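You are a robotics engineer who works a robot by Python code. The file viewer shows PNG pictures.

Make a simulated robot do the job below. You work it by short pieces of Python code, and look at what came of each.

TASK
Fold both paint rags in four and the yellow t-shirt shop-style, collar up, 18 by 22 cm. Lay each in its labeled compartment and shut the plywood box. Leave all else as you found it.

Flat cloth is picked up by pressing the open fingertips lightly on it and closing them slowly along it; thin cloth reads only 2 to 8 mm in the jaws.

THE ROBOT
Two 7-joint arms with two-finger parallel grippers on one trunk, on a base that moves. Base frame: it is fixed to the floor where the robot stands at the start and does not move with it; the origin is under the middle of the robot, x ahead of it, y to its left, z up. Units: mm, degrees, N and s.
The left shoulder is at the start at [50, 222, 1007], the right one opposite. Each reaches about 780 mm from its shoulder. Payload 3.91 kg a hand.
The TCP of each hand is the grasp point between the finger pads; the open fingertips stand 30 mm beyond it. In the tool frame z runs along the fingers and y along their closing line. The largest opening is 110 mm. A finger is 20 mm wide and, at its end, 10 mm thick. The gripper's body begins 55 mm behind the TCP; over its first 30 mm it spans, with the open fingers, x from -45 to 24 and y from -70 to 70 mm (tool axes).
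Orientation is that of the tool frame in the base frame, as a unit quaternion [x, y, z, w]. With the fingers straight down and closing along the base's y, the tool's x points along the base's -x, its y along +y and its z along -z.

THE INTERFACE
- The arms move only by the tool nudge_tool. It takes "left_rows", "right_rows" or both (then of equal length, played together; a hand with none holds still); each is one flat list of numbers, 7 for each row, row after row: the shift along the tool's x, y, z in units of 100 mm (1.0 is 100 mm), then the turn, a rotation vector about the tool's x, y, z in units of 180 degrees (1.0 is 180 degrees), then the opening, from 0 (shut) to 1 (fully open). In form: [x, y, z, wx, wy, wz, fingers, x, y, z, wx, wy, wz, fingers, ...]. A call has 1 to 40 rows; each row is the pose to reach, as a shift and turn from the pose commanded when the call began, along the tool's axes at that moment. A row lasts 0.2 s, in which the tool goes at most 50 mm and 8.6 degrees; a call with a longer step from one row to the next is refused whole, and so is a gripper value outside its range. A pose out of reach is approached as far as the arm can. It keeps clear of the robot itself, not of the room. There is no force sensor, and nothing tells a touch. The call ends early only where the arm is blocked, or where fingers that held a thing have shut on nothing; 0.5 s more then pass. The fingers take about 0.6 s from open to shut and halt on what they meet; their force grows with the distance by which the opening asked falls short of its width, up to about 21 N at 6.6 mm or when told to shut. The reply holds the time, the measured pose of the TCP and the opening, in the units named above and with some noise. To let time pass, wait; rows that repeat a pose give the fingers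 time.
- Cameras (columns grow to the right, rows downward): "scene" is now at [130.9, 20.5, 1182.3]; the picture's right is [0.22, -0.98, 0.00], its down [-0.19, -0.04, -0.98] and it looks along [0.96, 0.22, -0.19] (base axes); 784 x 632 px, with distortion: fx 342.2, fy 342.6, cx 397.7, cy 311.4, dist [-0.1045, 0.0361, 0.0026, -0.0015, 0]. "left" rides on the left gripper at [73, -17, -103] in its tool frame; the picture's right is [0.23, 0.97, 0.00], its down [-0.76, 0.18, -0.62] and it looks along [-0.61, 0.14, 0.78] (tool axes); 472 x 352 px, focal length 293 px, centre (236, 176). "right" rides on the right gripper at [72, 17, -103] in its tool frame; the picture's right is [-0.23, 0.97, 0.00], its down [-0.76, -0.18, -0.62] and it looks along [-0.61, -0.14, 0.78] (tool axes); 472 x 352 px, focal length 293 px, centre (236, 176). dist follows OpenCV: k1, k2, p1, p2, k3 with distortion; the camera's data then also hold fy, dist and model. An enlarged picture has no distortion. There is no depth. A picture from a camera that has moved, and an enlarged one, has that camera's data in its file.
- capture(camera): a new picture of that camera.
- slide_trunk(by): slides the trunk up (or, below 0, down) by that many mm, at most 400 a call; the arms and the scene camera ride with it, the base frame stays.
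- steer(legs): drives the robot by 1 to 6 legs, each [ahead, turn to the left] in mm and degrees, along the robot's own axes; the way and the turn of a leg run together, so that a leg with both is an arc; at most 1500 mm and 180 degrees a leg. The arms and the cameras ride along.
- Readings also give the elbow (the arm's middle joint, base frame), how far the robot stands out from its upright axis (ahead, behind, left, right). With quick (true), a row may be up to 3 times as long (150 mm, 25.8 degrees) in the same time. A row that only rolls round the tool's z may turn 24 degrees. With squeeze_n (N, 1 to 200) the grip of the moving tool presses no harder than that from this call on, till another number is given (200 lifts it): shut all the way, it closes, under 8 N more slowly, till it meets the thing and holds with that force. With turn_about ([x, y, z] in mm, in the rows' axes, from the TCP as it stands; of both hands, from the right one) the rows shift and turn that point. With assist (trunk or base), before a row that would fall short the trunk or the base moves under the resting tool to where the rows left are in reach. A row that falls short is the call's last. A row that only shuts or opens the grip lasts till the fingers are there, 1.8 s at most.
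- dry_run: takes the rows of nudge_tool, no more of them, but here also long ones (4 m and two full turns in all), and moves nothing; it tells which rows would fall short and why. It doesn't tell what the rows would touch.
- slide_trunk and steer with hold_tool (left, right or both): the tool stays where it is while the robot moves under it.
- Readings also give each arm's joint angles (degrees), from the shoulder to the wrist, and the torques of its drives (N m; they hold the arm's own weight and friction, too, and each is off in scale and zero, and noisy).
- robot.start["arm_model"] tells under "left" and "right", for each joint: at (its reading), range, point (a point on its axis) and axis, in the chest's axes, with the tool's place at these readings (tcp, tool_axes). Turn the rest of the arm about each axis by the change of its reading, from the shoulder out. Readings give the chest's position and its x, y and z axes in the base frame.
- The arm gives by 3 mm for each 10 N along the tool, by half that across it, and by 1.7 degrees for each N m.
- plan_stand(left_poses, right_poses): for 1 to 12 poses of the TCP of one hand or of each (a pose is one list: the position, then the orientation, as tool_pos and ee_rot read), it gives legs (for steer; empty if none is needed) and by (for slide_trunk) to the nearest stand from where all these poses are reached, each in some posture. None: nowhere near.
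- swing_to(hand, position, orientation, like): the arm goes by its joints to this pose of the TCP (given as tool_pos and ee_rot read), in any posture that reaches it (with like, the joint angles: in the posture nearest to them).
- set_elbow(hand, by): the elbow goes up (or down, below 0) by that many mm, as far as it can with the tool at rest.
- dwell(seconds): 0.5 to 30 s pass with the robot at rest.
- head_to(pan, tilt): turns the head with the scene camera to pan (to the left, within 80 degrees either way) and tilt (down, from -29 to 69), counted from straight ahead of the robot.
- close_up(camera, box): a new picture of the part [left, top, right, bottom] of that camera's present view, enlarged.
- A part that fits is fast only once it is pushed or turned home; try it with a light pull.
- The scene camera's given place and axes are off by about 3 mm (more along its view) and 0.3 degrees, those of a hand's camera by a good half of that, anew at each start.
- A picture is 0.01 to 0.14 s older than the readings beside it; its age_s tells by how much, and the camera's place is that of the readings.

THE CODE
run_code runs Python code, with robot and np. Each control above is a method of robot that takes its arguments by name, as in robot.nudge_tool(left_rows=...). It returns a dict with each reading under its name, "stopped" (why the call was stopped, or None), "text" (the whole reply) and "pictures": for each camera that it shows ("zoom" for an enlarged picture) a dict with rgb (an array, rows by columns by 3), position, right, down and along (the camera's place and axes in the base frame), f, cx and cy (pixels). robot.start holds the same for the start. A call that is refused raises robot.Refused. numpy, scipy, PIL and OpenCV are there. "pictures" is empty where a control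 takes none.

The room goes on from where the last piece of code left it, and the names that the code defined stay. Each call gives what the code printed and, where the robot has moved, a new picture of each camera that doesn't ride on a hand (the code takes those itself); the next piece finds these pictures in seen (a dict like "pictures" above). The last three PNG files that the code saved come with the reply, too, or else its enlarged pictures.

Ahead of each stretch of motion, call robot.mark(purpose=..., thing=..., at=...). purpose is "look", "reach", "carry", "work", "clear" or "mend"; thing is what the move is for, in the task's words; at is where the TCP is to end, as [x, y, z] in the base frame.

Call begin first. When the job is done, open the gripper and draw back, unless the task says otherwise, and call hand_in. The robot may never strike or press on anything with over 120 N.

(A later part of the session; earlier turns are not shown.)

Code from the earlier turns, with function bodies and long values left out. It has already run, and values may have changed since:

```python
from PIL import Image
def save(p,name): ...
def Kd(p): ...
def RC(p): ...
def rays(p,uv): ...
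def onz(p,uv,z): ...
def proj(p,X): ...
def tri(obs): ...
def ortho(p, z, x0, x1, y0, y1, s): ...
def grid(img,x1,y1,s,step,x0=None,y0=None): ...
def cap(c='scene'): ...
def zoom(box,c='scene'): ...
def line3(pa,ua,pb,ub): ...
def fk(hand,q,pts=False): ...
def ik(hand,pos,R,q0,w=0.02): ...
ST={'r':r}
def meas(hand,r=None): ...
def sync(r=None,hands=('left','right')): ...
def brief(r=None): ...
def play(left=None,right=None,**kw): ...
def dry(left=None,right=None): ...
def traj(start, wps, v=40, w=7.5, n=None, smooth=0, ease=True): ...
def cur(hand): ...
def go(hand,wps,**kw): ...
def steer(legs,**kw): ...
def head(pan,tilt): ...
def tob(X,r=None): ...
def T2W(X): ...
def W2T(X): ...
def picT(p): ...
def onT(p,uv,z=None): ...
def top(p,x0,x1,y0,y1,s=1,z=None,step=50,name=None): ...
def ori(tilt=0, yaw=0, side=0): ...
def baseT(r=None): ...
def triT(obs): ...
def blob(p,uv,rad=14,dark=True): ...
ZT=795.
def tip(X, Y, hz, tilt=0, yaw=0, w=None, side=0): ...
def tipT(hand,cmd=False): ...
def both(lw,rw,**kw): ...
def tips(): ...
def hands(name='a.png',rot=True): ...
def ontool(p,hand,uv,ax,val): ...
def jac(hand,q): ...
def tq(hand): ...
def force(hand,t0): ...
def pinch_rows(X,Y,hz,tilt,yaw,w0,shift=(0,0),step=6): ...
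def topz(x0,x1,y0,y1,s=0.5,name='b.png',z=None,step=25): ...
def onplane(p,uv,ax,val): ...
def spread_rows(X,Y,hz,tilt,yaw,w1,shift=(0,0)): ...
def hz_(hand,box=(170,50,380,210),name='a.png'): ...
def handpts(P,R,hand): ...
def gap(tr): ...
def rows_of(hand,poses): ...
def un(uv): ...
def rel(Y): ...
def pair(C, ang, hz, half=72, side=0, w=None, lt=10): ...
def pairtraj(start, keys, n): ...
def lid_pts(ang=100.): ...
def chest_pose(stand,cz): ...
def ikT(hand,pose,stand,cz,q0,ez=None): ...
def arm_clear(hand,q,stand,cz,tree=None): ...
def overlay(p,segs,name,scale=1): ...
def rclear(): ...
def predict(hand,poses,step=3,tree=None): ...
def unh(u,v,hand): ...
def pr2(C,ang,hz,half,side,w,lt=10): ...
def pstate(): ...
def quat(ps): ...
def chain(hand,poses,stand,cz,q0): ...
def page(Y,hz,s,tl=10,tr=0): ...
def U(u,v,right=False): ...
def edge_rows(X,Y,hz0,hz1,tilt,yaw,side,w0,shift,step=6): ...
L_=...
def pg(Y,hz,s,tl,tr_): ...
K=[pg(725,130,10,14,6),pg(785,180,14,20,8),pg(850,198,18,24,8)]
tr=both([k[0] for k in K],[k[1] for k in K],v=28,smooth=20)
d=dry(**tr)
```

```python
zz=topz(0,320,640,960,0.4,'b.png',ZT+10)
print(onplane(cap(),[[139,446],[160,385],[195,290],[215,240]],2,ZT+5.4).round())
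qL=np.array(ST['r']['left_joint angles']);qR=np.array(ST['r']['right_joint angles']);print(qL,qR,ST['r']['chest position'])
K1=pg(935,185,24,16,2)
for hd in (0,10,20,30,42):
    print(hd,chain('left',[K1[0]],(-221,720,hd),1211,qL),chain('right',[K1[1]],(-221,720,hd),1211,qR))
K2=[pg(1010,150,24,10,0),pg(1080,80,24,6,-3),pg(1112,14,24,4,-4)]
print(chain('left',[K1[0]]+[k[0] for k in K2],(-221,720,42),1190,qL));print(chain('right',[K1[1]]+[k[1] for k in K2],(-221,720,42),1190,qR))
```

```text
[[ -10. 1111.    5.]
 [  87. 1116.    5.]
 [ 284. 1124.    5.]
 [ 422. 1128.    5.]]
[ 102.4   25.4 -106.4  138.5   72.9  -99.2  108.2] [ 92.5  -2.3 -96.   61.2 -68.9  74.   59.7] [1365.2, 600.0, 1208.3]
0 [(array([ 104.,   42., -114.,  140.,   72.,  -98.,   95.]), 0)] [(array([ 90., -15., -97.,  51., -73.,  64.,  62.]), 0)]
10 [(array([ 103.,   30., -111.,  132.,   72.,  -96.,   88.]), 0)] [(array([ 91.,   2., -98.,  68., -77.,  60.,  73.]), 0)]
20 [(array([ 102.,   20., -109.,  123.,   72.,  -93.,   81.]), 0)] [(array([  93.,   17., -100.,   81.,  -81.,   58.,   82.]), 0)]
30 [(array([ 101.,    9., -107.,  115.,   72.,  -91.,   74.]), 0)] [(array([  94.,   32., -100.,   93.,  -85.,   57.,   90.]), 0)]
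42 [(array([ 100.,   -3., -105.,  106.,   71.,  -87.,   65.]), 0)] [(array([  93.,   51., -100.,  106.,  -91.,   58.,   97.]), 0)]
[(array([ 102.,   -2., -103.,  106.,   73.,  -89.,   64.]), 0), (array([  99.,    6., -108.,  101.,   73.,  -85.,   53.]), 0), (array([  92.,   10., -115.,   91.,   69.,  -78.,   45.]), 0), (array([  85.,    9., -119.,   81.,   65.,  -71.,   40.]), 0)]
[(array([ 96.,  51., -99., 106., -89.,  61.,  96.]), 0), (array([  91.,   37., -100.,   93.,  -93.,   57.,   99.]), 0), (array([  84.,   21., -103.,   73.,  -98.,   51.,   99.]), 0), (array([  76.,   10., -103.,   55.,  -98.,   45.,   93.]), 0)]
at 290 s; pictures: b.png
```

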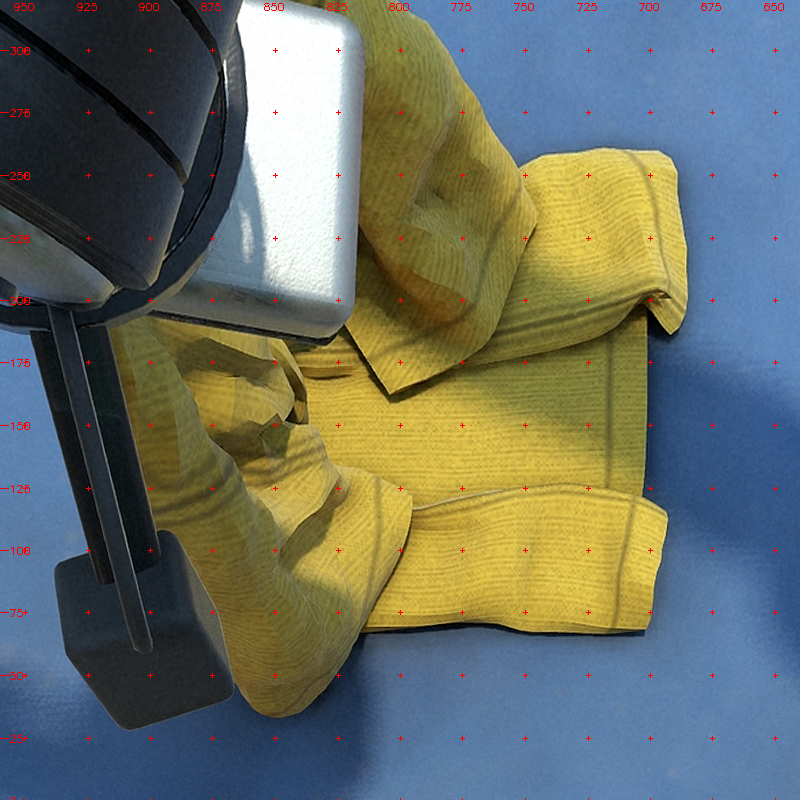

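```python
tr=both([pg(895,196,21,20,5)[0],K1[0]],[pg(895,196,21,20,5)[1],K1[1]],v=28,smooth=15)
d=dry(**tr);print(d,gap(tr))
assert 'every row' in d
robot.mark(purpose='mend',thing='yellow t-shirt',at=[float(v) for v in K2[-1][0][0]])
play(**tr);tips()
r=steer([[0,40]],hold_tool='both');print(r['stopped'],baseT());tips()
K2=[pg(1005,158,24,11,0),pg(1065,100,24,7,-2),pg(1098,45,24,5,-3)]
tr=both([k[0] for k in K2],[k[1] for k in K2],v=28,smooth=20)
d=dry(**tr);print(d,gap(tr))
a,b=hands('a.png')
```

```text
every row is in reach [92. 86. 81. 75. 73.]
t 291.1 l [106.4 936.6 185. ] d [ 0.4 -0.4 -0. ] w 3.1 | r [240.4 934.6 184.8] d [ 0.4 -0.4 -0.2] w 2.4
t 297.8 stopped None base [1366.3, 596.6, -43.4] chest z 1208.0 out [520.0, 290.0, 290.0, 500.0]
  left [1602.   303.6 1007. ] err [0. 0. 0.] z [0.42, -0.23, -0.88] y [0.91, 0.09, 0.41] w 3.1 q [99.0, -1.0, -104.0, 107.0, 71.0, -89.0, 65.0] el [1751.0, 507.0, 1251.0]
  right [1614.4  160.6 1007.3] err [0. 0. 0.] z [0.4, 0.08, -0.91] y [-0.91, -0.09, -0.41] w 2.4 q [99.0, 48.0, -107.0, 105.0, -87.0, 54.0, 96.0] el [1257.0, 107.0, 1236.0]
None [-217.5  720.6   40.9]
t 297.8 l [105.6 937.8 185.6] d [0. 0. 0.] w 3.1 | r [239.9 936.5 184.9] d [0. 0. 0.] w 2.4
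every row is in reach [71. 67. 63. 60. 57. 54. 52. 50. 48. 48.]
at 298 s; pictures: scene, a.png
```

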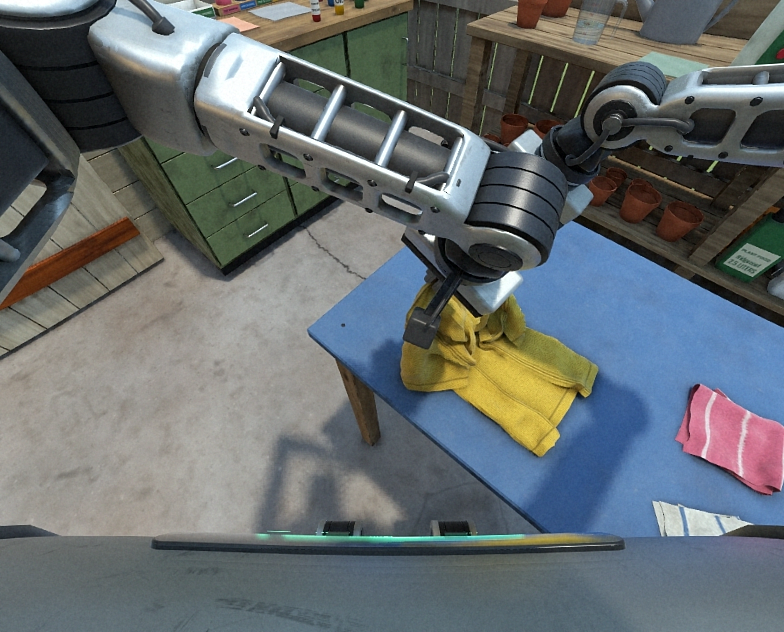

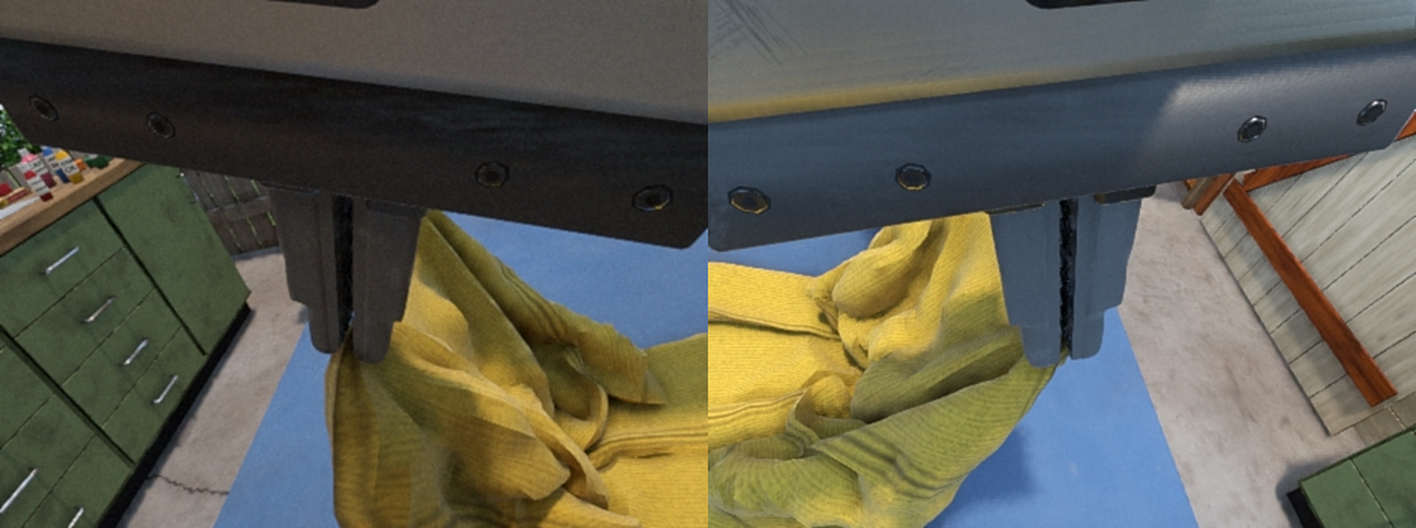

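```python
K2=[pg(1005,156,22,12,-2),pg(1062,98,18,12,-6),pg(1092,42,14,12,-9),pg(1100,16,13,12,-10)]
tr=both([k[0] for k in K2],[k[1] for k in K2],v=26,smooth=18)
d=dry(**tr);print(d,gap(tr))
assert 'every row' in d
play(**tr);tips()
a,b=hands('a.png')
zz=topz(-10,350,660,1160,0.5,'b.png',ZT+12)
```

```text
every row is in reach [70. 66. 62. 60. 57. 55. 52. 50. 48. 46. 45.]
t 300.3 l [ 106.1 1102.1   16.1] d [0.1 0.1 0.1] w 3.1 | r [ 239.5 1099.7   16.1] d [-0.5 -0.3  0.1] w 2.4
at 300 s; pictures: scene, a.png, b.png
```

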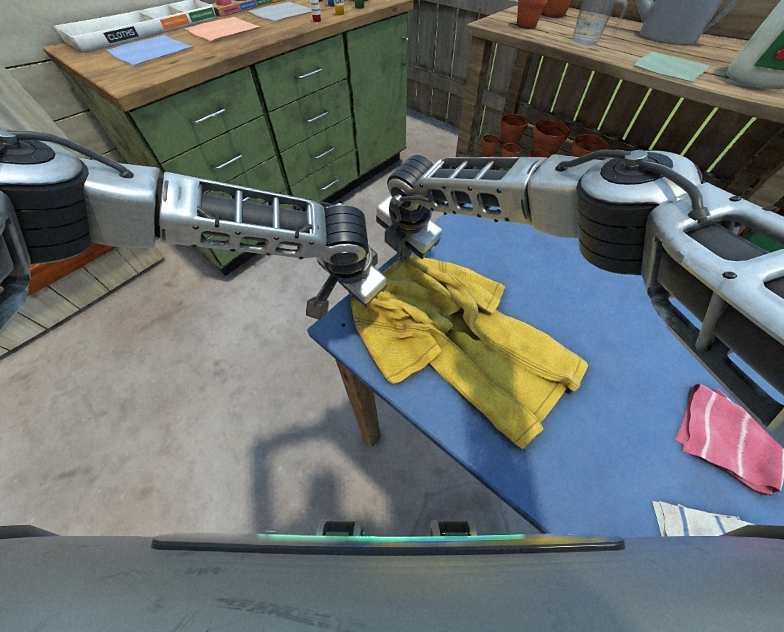

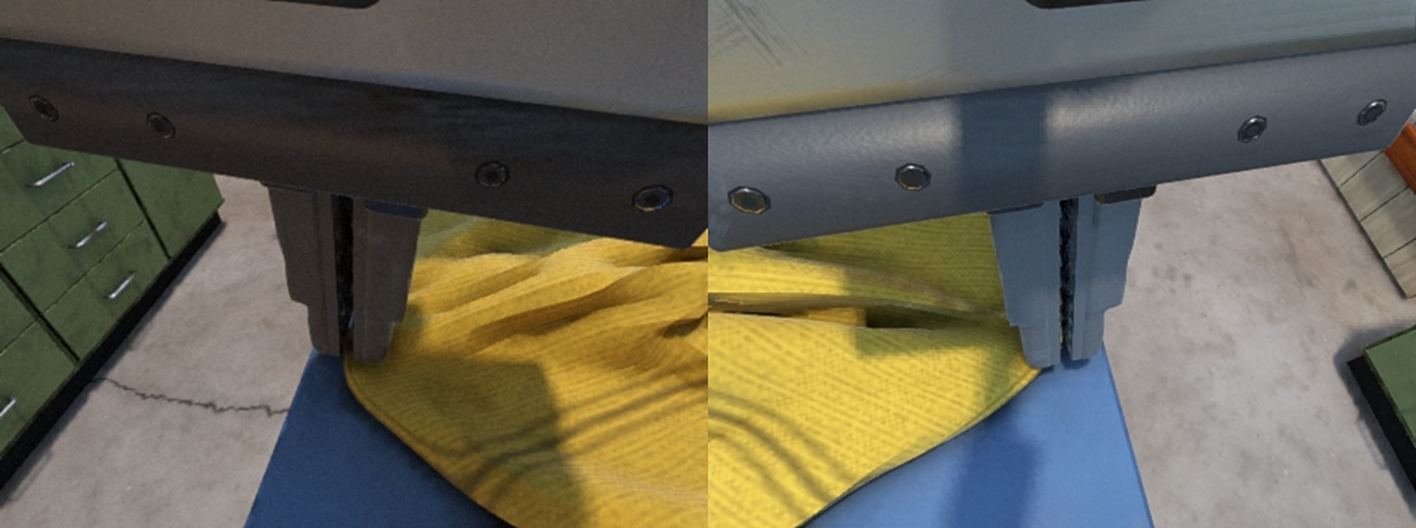

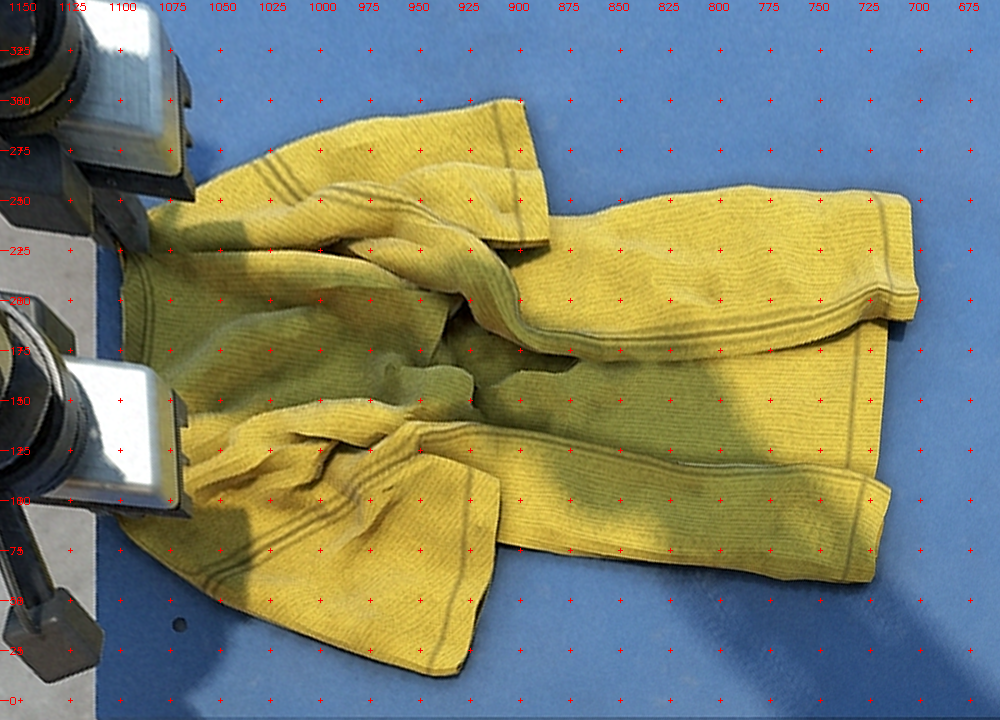

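```python
def rel(Y,hz,s,tl,tr_,w): return tip(106,Y+2,hz,tl,0,w,s),tip(240,Y,hz,tr_,-180,w,-s)
K=[rel(1104,13,12,12,-10,14),rel(1114,13,12,12,-10,26),rel(1124,14,12,12,-10,32),rel(1130,20,13,12,-11,36)]
L_=[k[0] for k in K];R_=[k[1] for k in K]
lw=[tip(100,1128,70,12,-5,38,12),tip(60,1060,130,8,-45,42,8),tip(20,975,110,0,-80,44,4)]
rw=[tip(250,1122,70,-12,-178,38,-13),tip(300,1010,140,-8,-150,42,-6),tip(320,900,130,0,-120,44,0)]
n=max(len(traj(L_[-1],lw)),len(traj(R_[-1],rw)))
tr=dict(left=L_+traj(L_[-1],lw,n=n,smooth=25),right=R_+traj(R_[-1],rw,n=n,smooth=25))
d=dry(**tr);print(d,gap(tr))
assert 'every row' in d
robot.mark(purpose='mend',thing='yellow t-shirt',at=[float(v) for v in lw[-1][0]])
play(**tr);tips()
a,b=hands('a.png')
zz=topz(-10,350,660,1160,0.5,'b.png',ZT+12)
```

```text
every row is in reach [ 45.  45.  45.  43.  46.  54.  62.  74.  88. 102. 115. 125. 133. 142. 154. 167. 173.]
t 304.1 l [ 20.  975.  110.4] d [0.  0.  0.4] w 45.2 | r [319.6 899.6 130.4] d [-0.4 -0.4  0.4] w 42.5
at 304 s; pictures: scene, a.png, b.png
```

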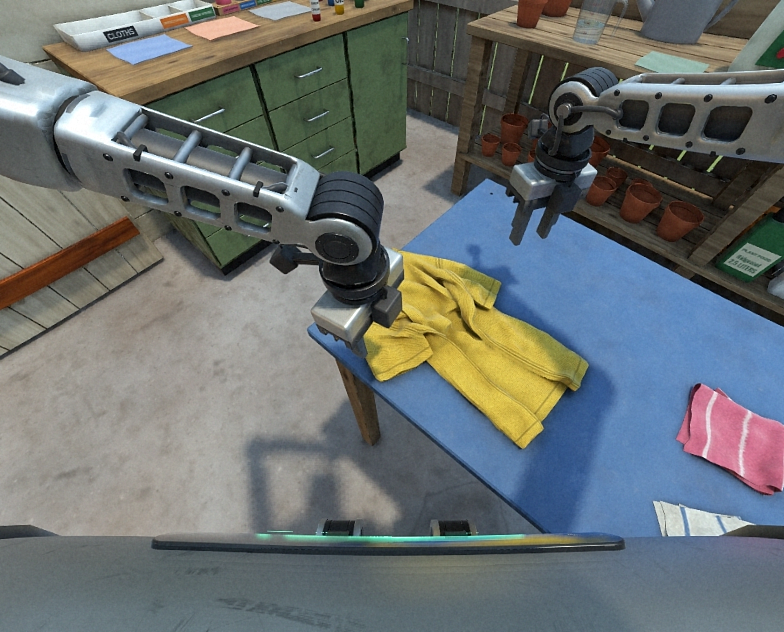

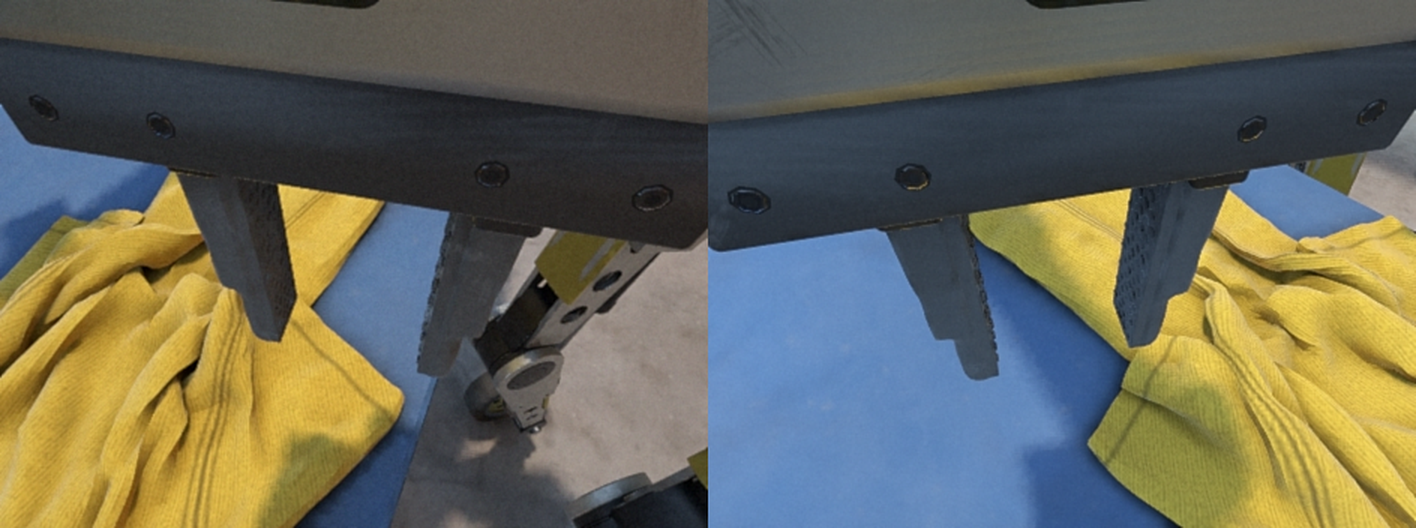

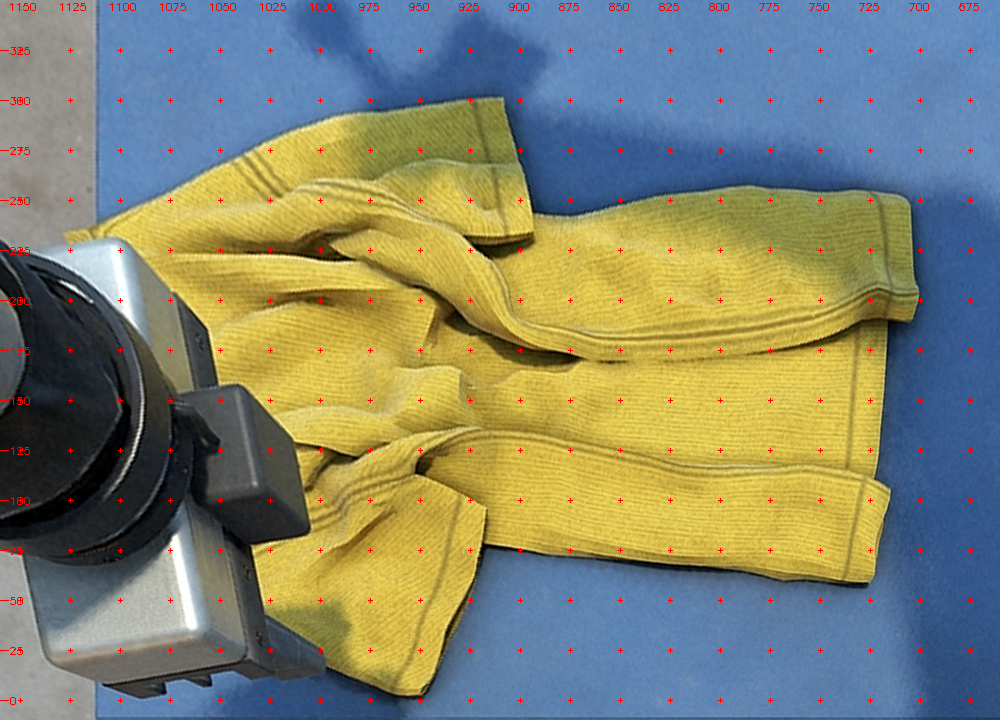

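```python
print(onplane(a,[U(403,400),U(305,305),U(270,527)],2,ZT+8).round(1))
print(onplane(a,[U(436,380),U(383,527)],2,ZT+5.4).round(1))
print(onplane(b,[U(1087,444,1),U(1122,387,1),U(1170,527,1)],2,ZT+8).round(1))
for nm,pp,box in(('b.png',a,(-30,200,880,1130)),('c.png',b,(150,380,820,1070))):
    im=ortho(picT(pp),ZT+8,*box,0.35);Image.fromarray(grid(im,box[1],box[3],0.35,25)).save(nm)
```

```text
[[   8.6  949.2    8. ]
 [  88.3  912.3    8. ]
 [  46.3 1030.2    8. ]]
[[  -4.6  930.2    5.4]
 [  -2.4 1009.5    5.4]]
[[309.3 909.5   8. ]
 [270.1 900.5   8. ]
 [307.2 966.4   8. ]]
at 304 s; pictures: b.png, c.png
```

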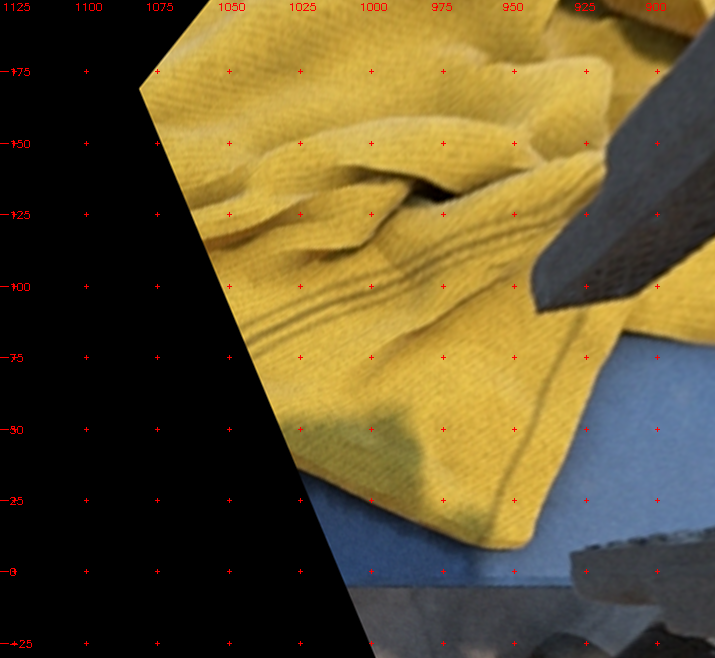

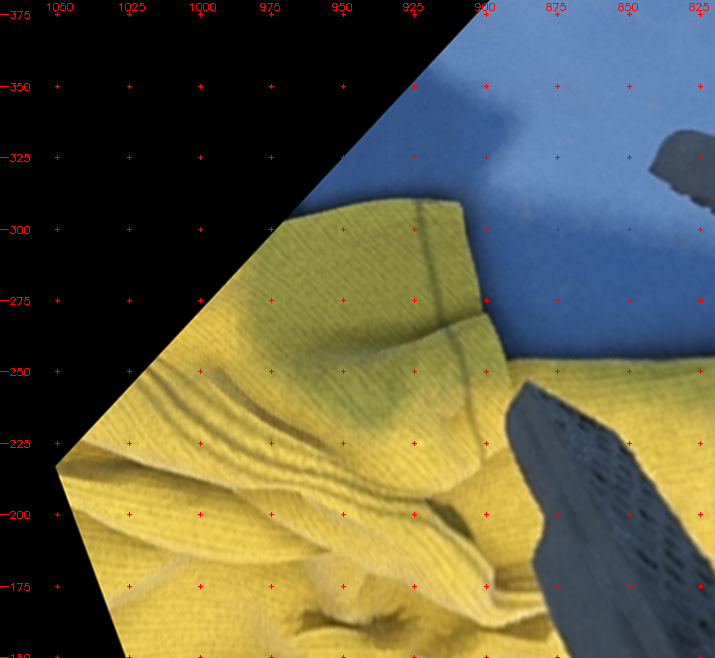

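```python
lw=[tip(18.5,953,35,0,-69,34,3),tip(18.5,952,4.8,0,-69,34,3)]
rw=[tip(303,915,35,0,-135,36,-3),tip(302,916,4.8,0,-135,36,-3)]
tr=both(lw,rw,v=24,smooth=10)
L_=tr['left']+edge_rows(18.5,952,4.8,5.0,0,-69,3,34,(14,5.4));R_=tr['right']+edge_rows(302,916,4.8,5.0,0,-135,-3,36,(-11.3,11.3))
print(len(L_),len(R_))
d=dry(left=L_,right=R_);print(d);assert 'every row' in d
robot.mark(purpose='mend',thing='yellow t-shirt',at=[float(v) for v in L_[-1][0]])
play(left=L_,right=R_);tips()
a,b=hands('a.png')
```

```text
13 13
every row is in reach
t 306.9 l [ 32.3 956.8   6.9] d [-0.2 -0.6  1.9] w 3.1 | r [291.2 927.4   7.1] d [0.5 0.1 2.1] w 3.7
at 307 s; pictures: scene, a.png
```

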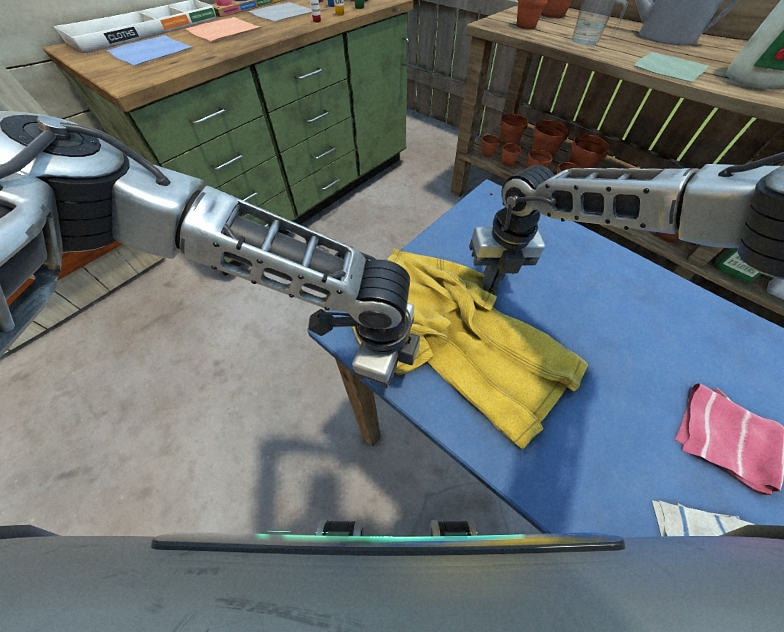

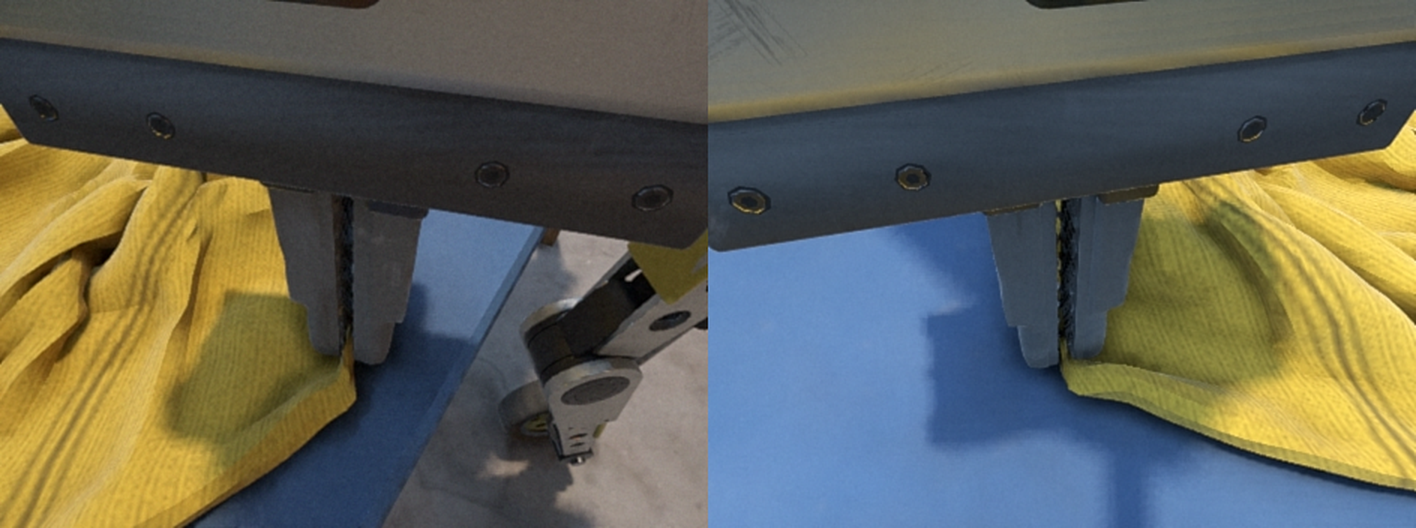

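```python
lw=[tip(15,968,40,0,-76,0,3),tip(-28,995,52,0,-90,0,2),tip(-54,1010,40,0,-100,0,0)]
rw=[tip(318,940,42,-4,-122,0,2),tip(370,985,54,-10,-98,0,10),tip(400,1010,40,-15,-84,0,16)]
tr=both(lw,rw,v=22,smooth=12)
d=dry(**tr);print(d,len(tr['left']));assert 'every row' in d
robot.mark(purpose='mend',thing='yellow t-shirt',at=[float(v) for v in lw[-1][0]])
play(**tr);tips()
a,b=hands('a.png')
zz=topz(-90,440,660,1160,0.55,'b.png',ZT+10)
```

```text
every row is in reach 10
t 309.5 l [ -53.8 1010.3   40. ] d [0.2 0.3 0. ] w 3.1 | r [ 400.2 1010.2   40.4] d [0.2 0.2 0.4] w 3.1
at 310 s; pictures: scene, a.png, b.png
```

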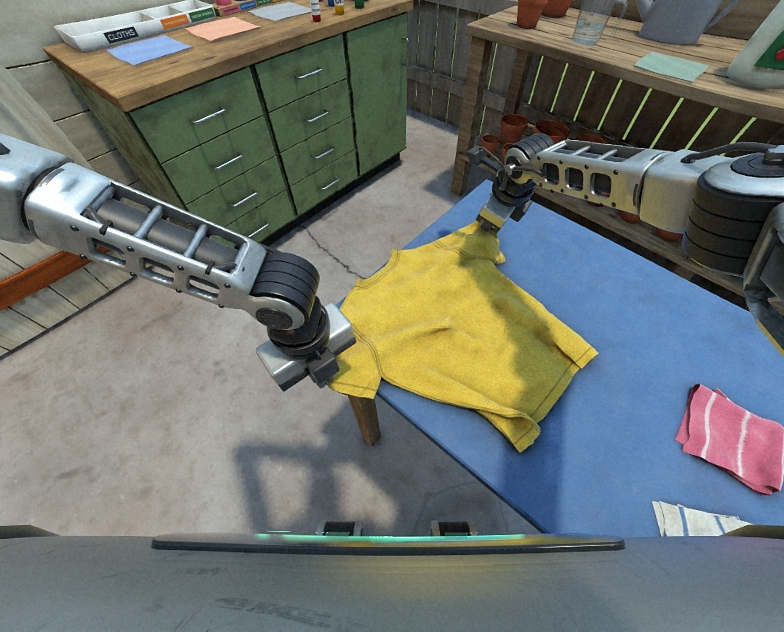

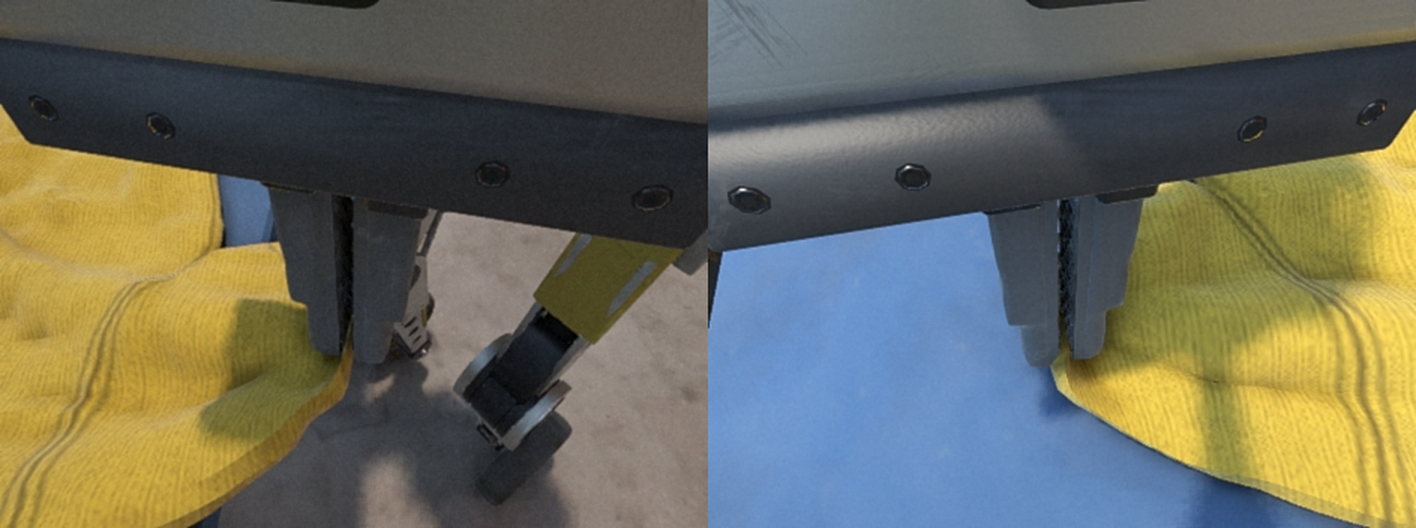

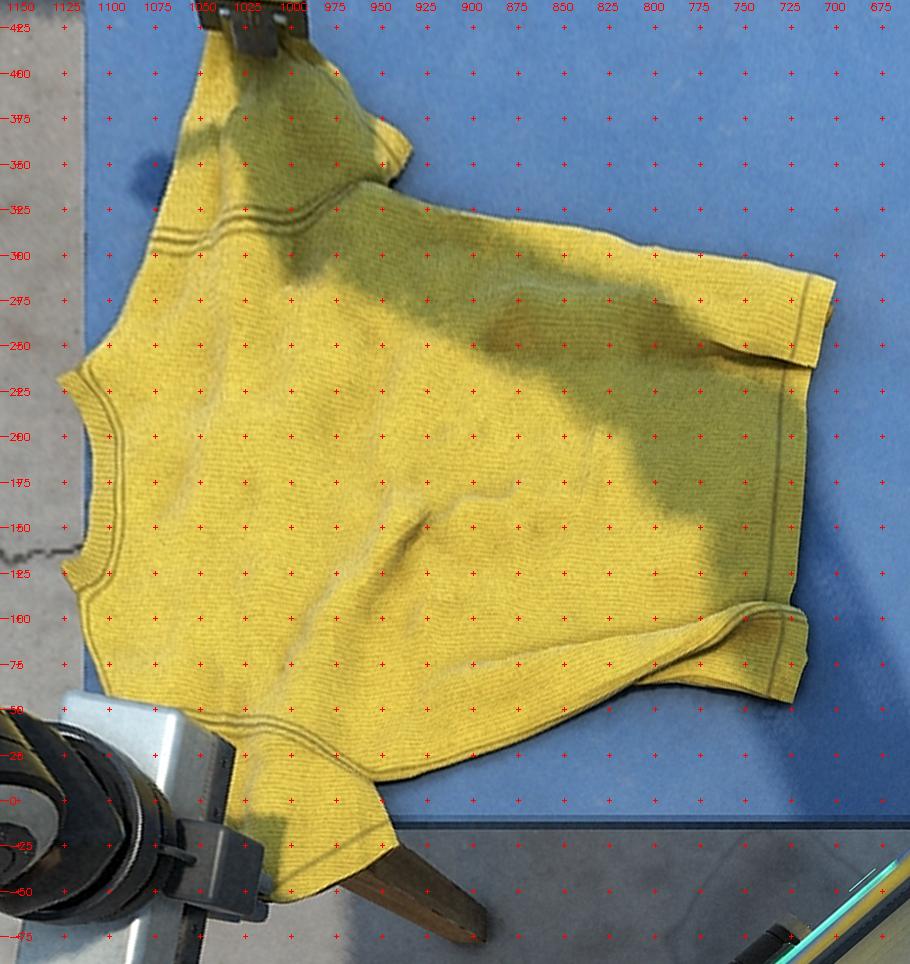

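```python
rw=[tip(352,1011,108,-14,-87,0,14),tip(264,1012,142,-11,-92,0,10),tip(180,1012,108,-7,-97,0,5),tip(134,1012,42,-4,-100,0,1),tip(124,1012,15,-3,-100,0,0)]
lw=[tip(-54,1010,38,0,-100,0,10)]
R_=traj(cur('right'),rw,v=28,smooth=22);L_=traj(cur('left'),lw,n=len(R_))
d=dry(left=L_,right=R_);print(d,gap(dict(left=L_,right=R_)));assert 'every row' in d
robot.mark(purpose='mend',thing='yellow t-shirt',at=[float(v) for v in R_[-1][0]])
play(left=L_,right=R_);tips()
a,b=hands('a.png')
zz=topz(-90,440,660,1160,0.55,'b.png',ZT+10)
```

```text
every row is in reach [293. 280. 268. 254. 236. 217. 197. 175. 153. 131. 113.  97.  83.  74.  71.]
t 313.1 l [ -53.8 1010.5   38.2] d [0.2 0.5 0.2] w 3.1 | r [ 123.9 1012.5   15.4] d [-0.1  0.5  0.4] w 3.4
at 313 s; pictures: scene, a.png, b.png
```

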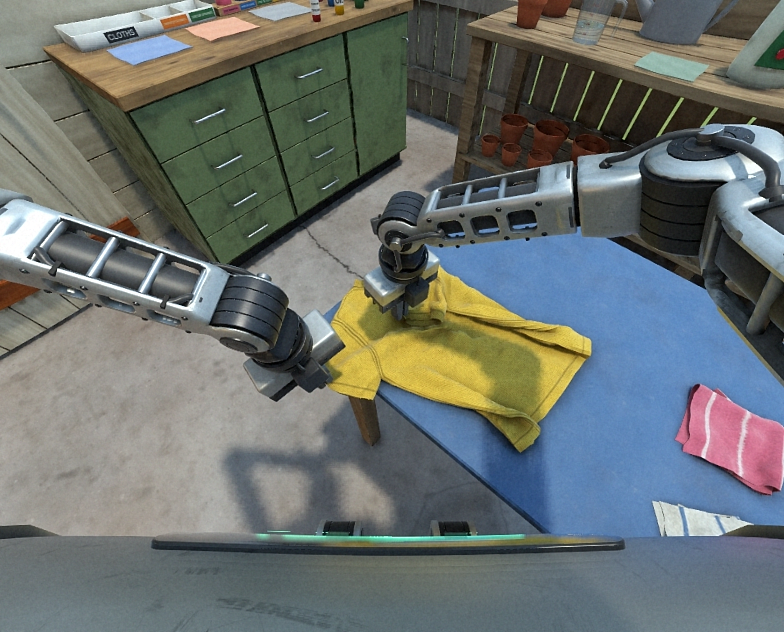

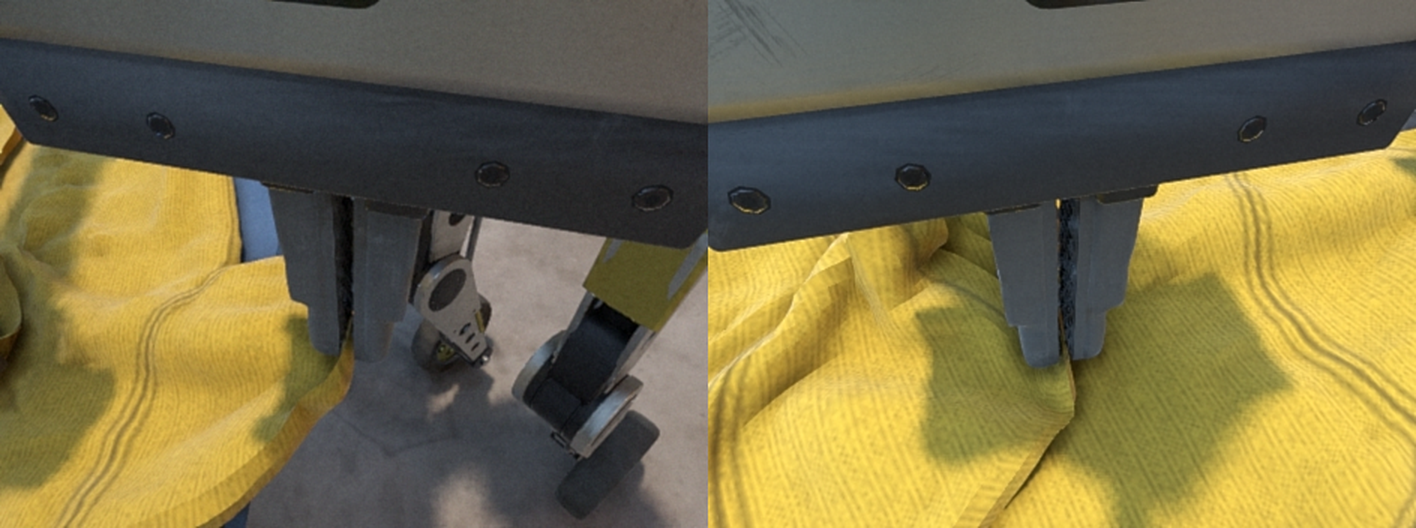

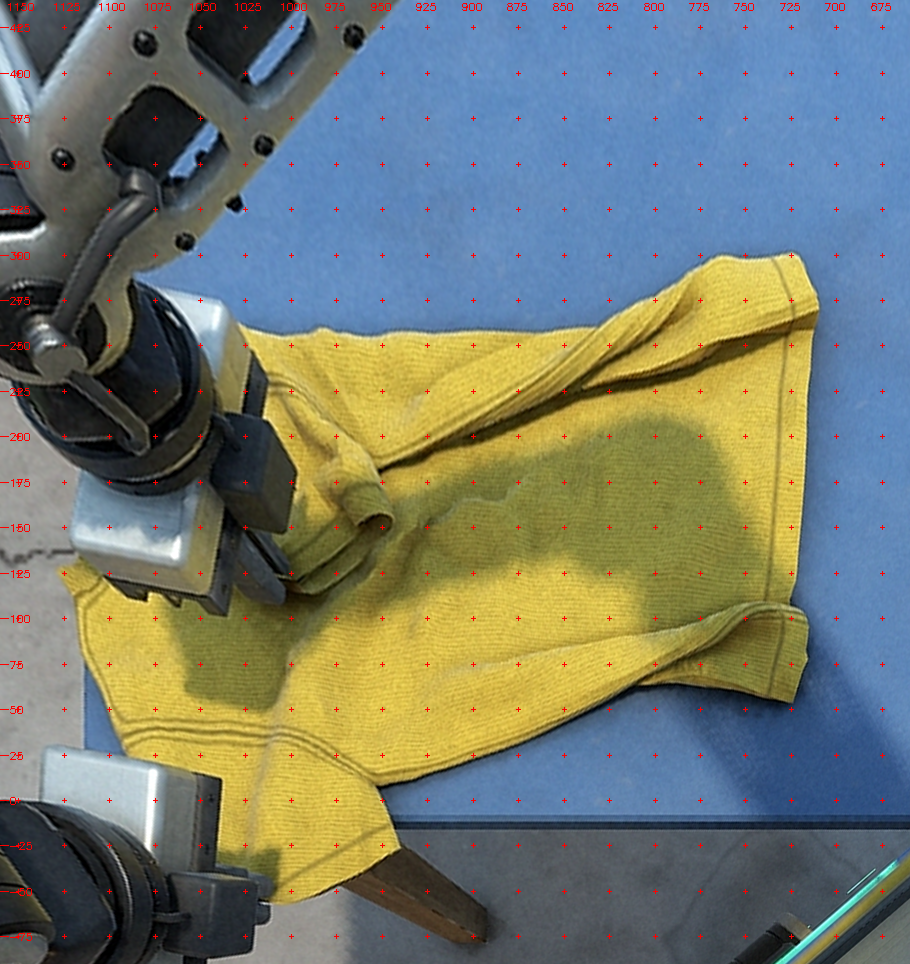

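```python
R_=[tip(120,1013,13,-3,-100,14,0),tip(110,1015,13,-3,-100,26,0),tip(101,1016,15,-3,-100,32,0),tip(97,1016,26,-3,-100,36,0)]
R_+=traj(R_[-1],[tip(115,1000,80,-3,-100,38,0),tip(250,860,130,0,-95,38,0),tip(275,730,80,0,-90,38,0)],v=40,smooth=30)
lw=[tip(-4,1011,110,0,-96,0,8),tip(85,1012,143,-2,-90,0,5),tip(168,1012,110,-4,-84,0,4),tip(214,1012,46,-5,-80,0,4),tip(224,1012,20,-5,-80,0,4)]
L_=[cur('left')]*7+traj(cur('left'),lw,v=28,smooth=22)
n=max(len(L_),len(R_));L_+=[L_[-1]]*(n-len(L_));R_+=[R_[-1]]*(n-len(R_))
d=dry(left=L_,right=R_);print(d,gap(dict(left=L_,right=R_)));assert 'every row' in d
robot.mark(purpose='mend',thing='yellow t-shirt',at=[float(v) for v in L_[-1][0]])
play(left=L_,right=R_);tips()
a,b=hands('a.png')
zz=topz(-20,370,660,1160,0.5,'b.png',ZT+10)
```

```text
every row is in reach [ 67.  57.  48.  44.  50.  71.  96. 115. 125. 132. 141. 148. 158. 165. 171. 167. 154. 146. 143. 141. 139. 137.]
t 317.9 l [ 223.9 1011.9   19.7] d [-0.1 -0.1 -0.3] w 3.1 | r [275.  730.3  79.9] d [-0.   0.3 -0.1] w 36.4
at 318 s; pictures: scene, a.png, b.png
```

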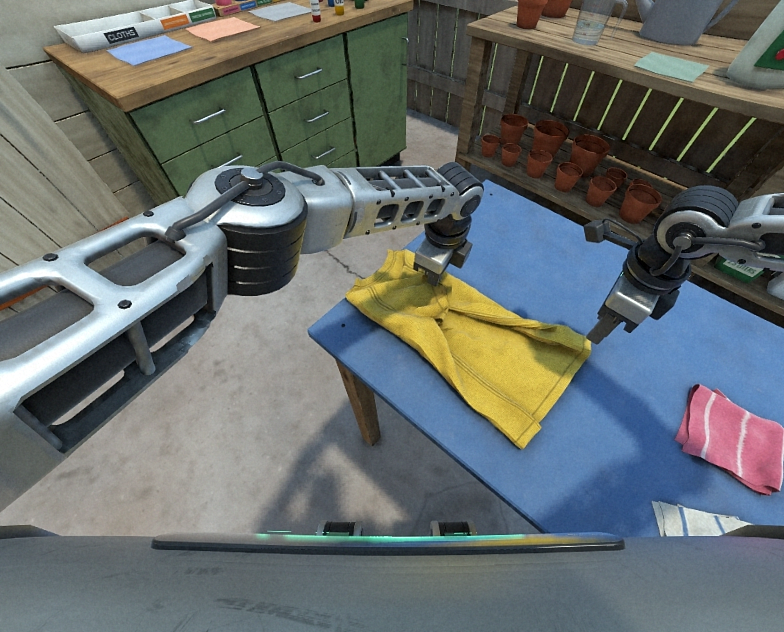

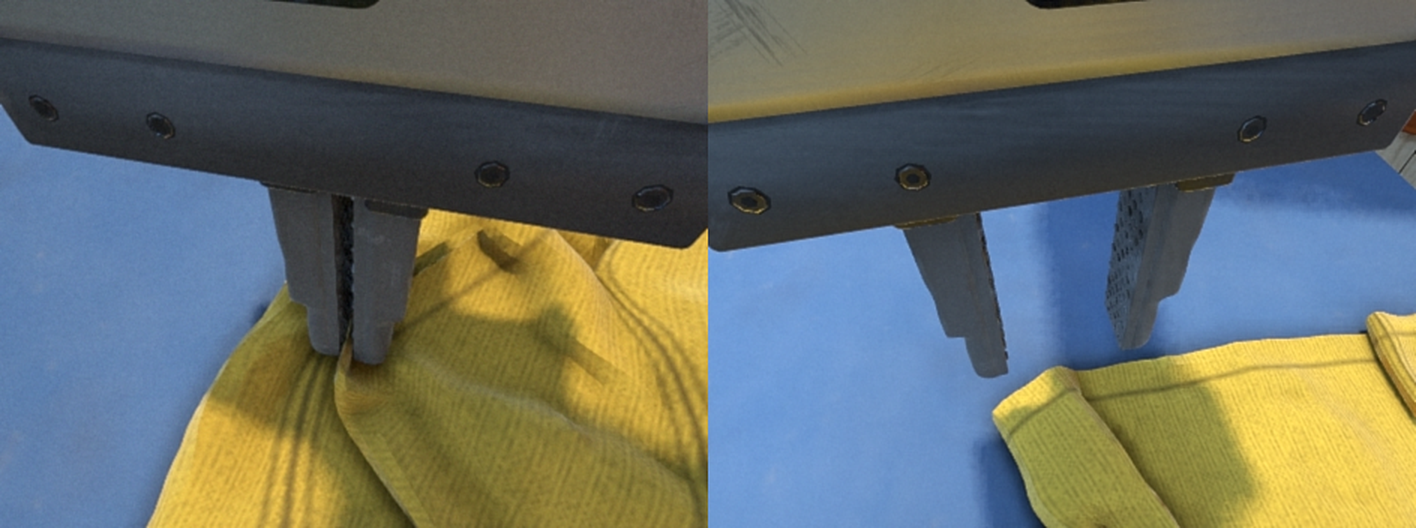

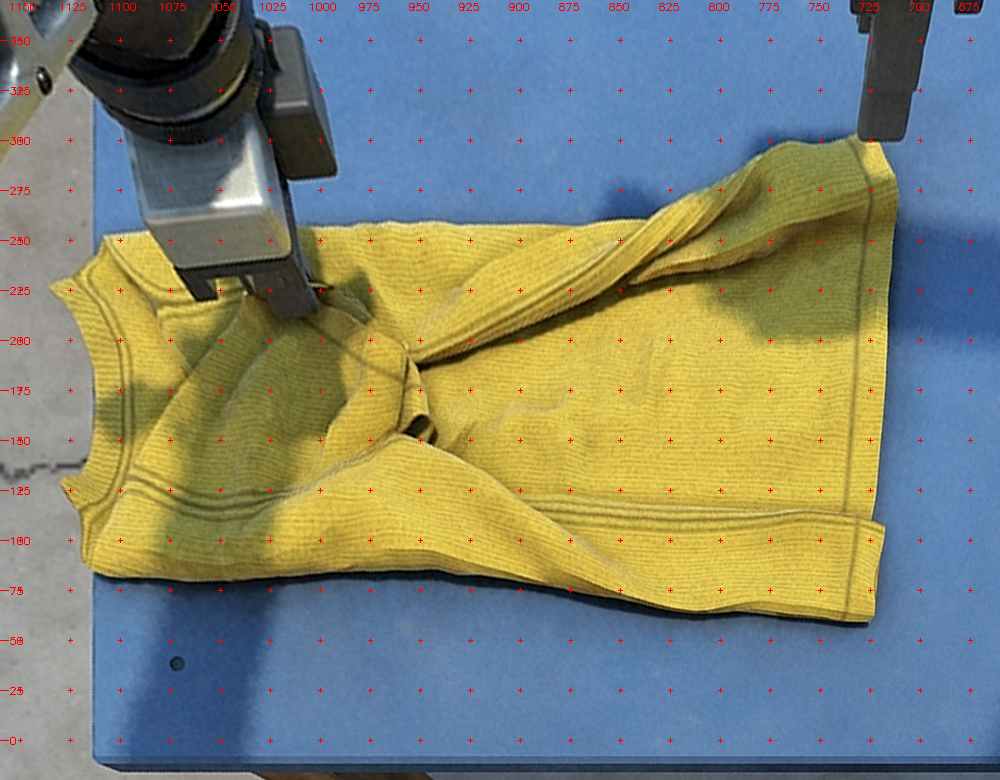

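```python
zz=zoom((470,290,610,400));save(zz,'b.png')
hz_('right',(150,0,330,135),'c.png')
im=ortho(picT(b),ZT+10,150,350,670,850,0.25);Image.fromarray(grid(im,350,850,0.25,25)).save('a.png')
```

```text
at 318 s; pictures: b.png, c.png, a.png
```

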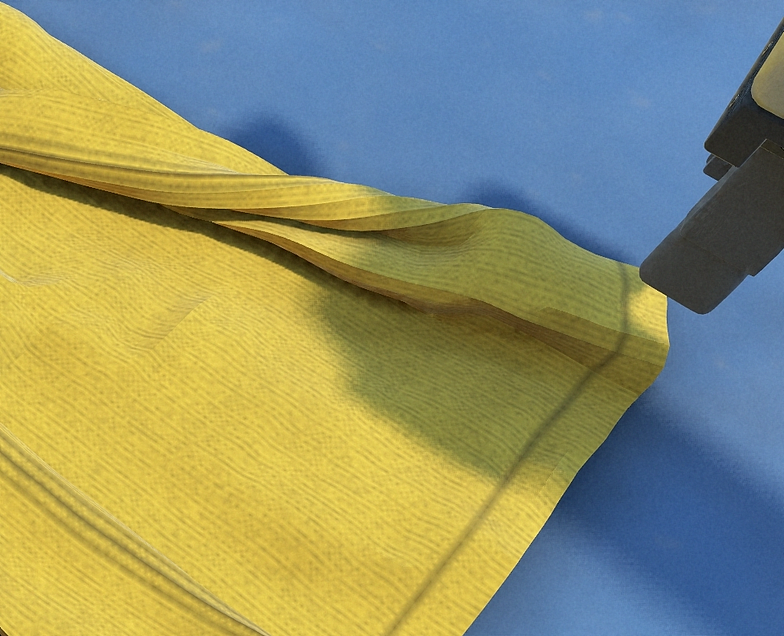

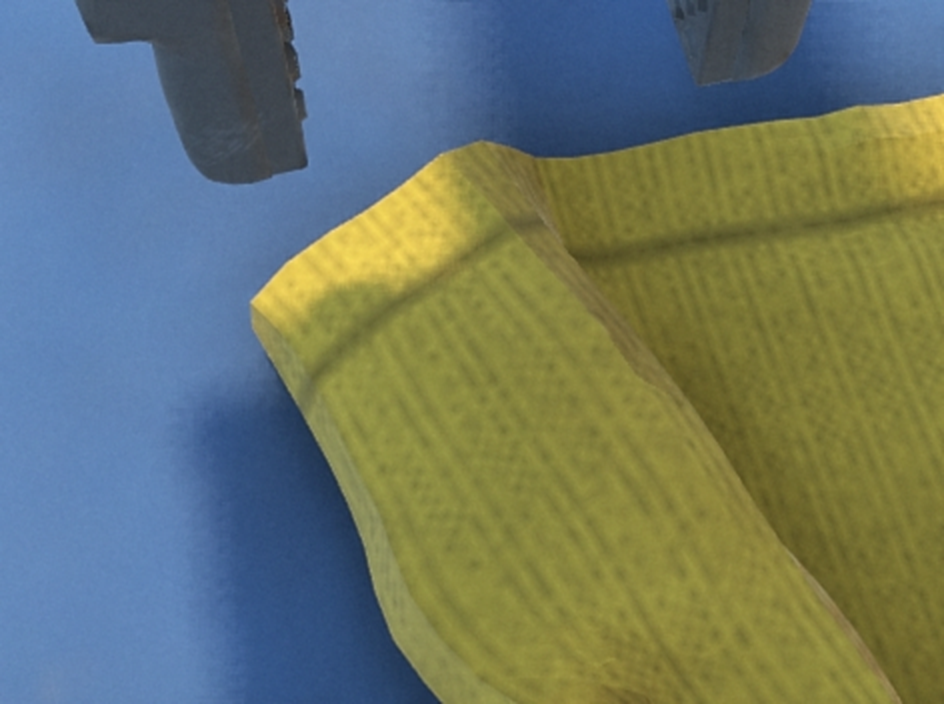

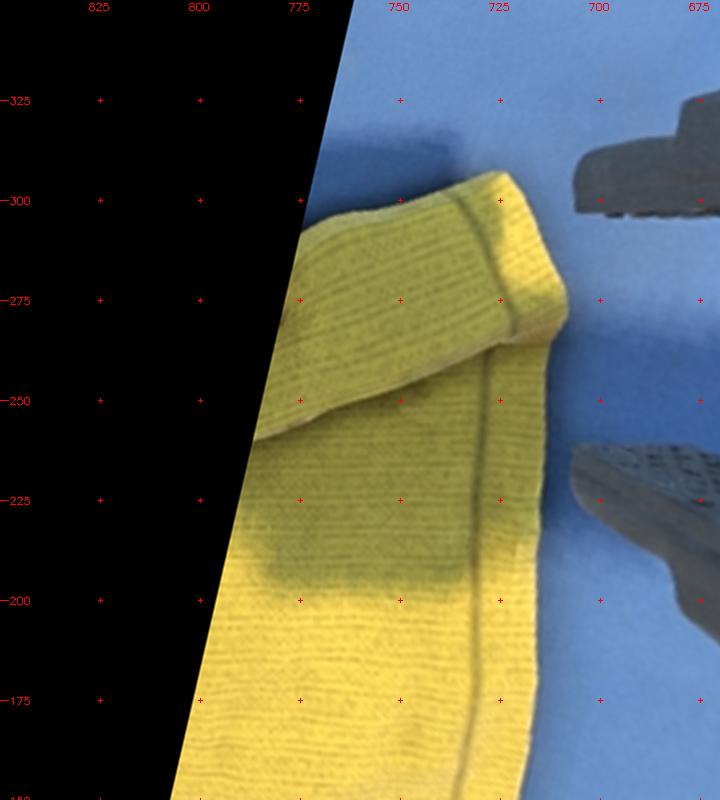

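```python
L_=[tip(228,1013,18,-5,-80,14,4),tip(237,1015,18,-5,-80,26,4),tip(245,1017,20,-5,-80,32,4),tip(248,1017,32,-5,-80,36,4)]
L_+=traj(L_[-1],[tip(225,1005,90,0,-70,38,4),tip(90,960,150,8,-25,40,0)],v=36,smooth=25)
R_=traj(cur('right'),[tip(304,739,42,0,-85,42,-3),tip(307,740,4.9,0,-85,42,-3)],v=20,smooth=10)
R_+=edge_rows(307,740,4.9,5.1,0,-85,-3,42,(-19,-1.5))
print(len(L_),len(R_))
d=dry(left=L_,right=R_);print(d);assert 'every row' in d
robot.mark(purpose='mend',thing='yellow t-shirt',at=[float(v) for v in R_[-1][0]])
play(left=L_,right=R_);tips()
a,b=hands('a.png')
zz=topz(-20,370,660,1160,0.5,'b.png',ZT+10)
```

```text
14 13
left hand would fall short: row 3, 4 (row 3: joint 2 at its end (1 is at the shoulder); short by 8.0 mm and 0.0 degrees; another posture of the arm reaches the last pose; with assist the robot looks for a place from which the rows are in reach)
Traceback (most recent call last):
  File "code116", line 6, in <module>
    d=dry(left=L_,right=R_);print(d);assert 'every row' in d
                                            ^^^^^^^^^^^^^^^^
AssertionError
at 318 s; pictures: scene
```

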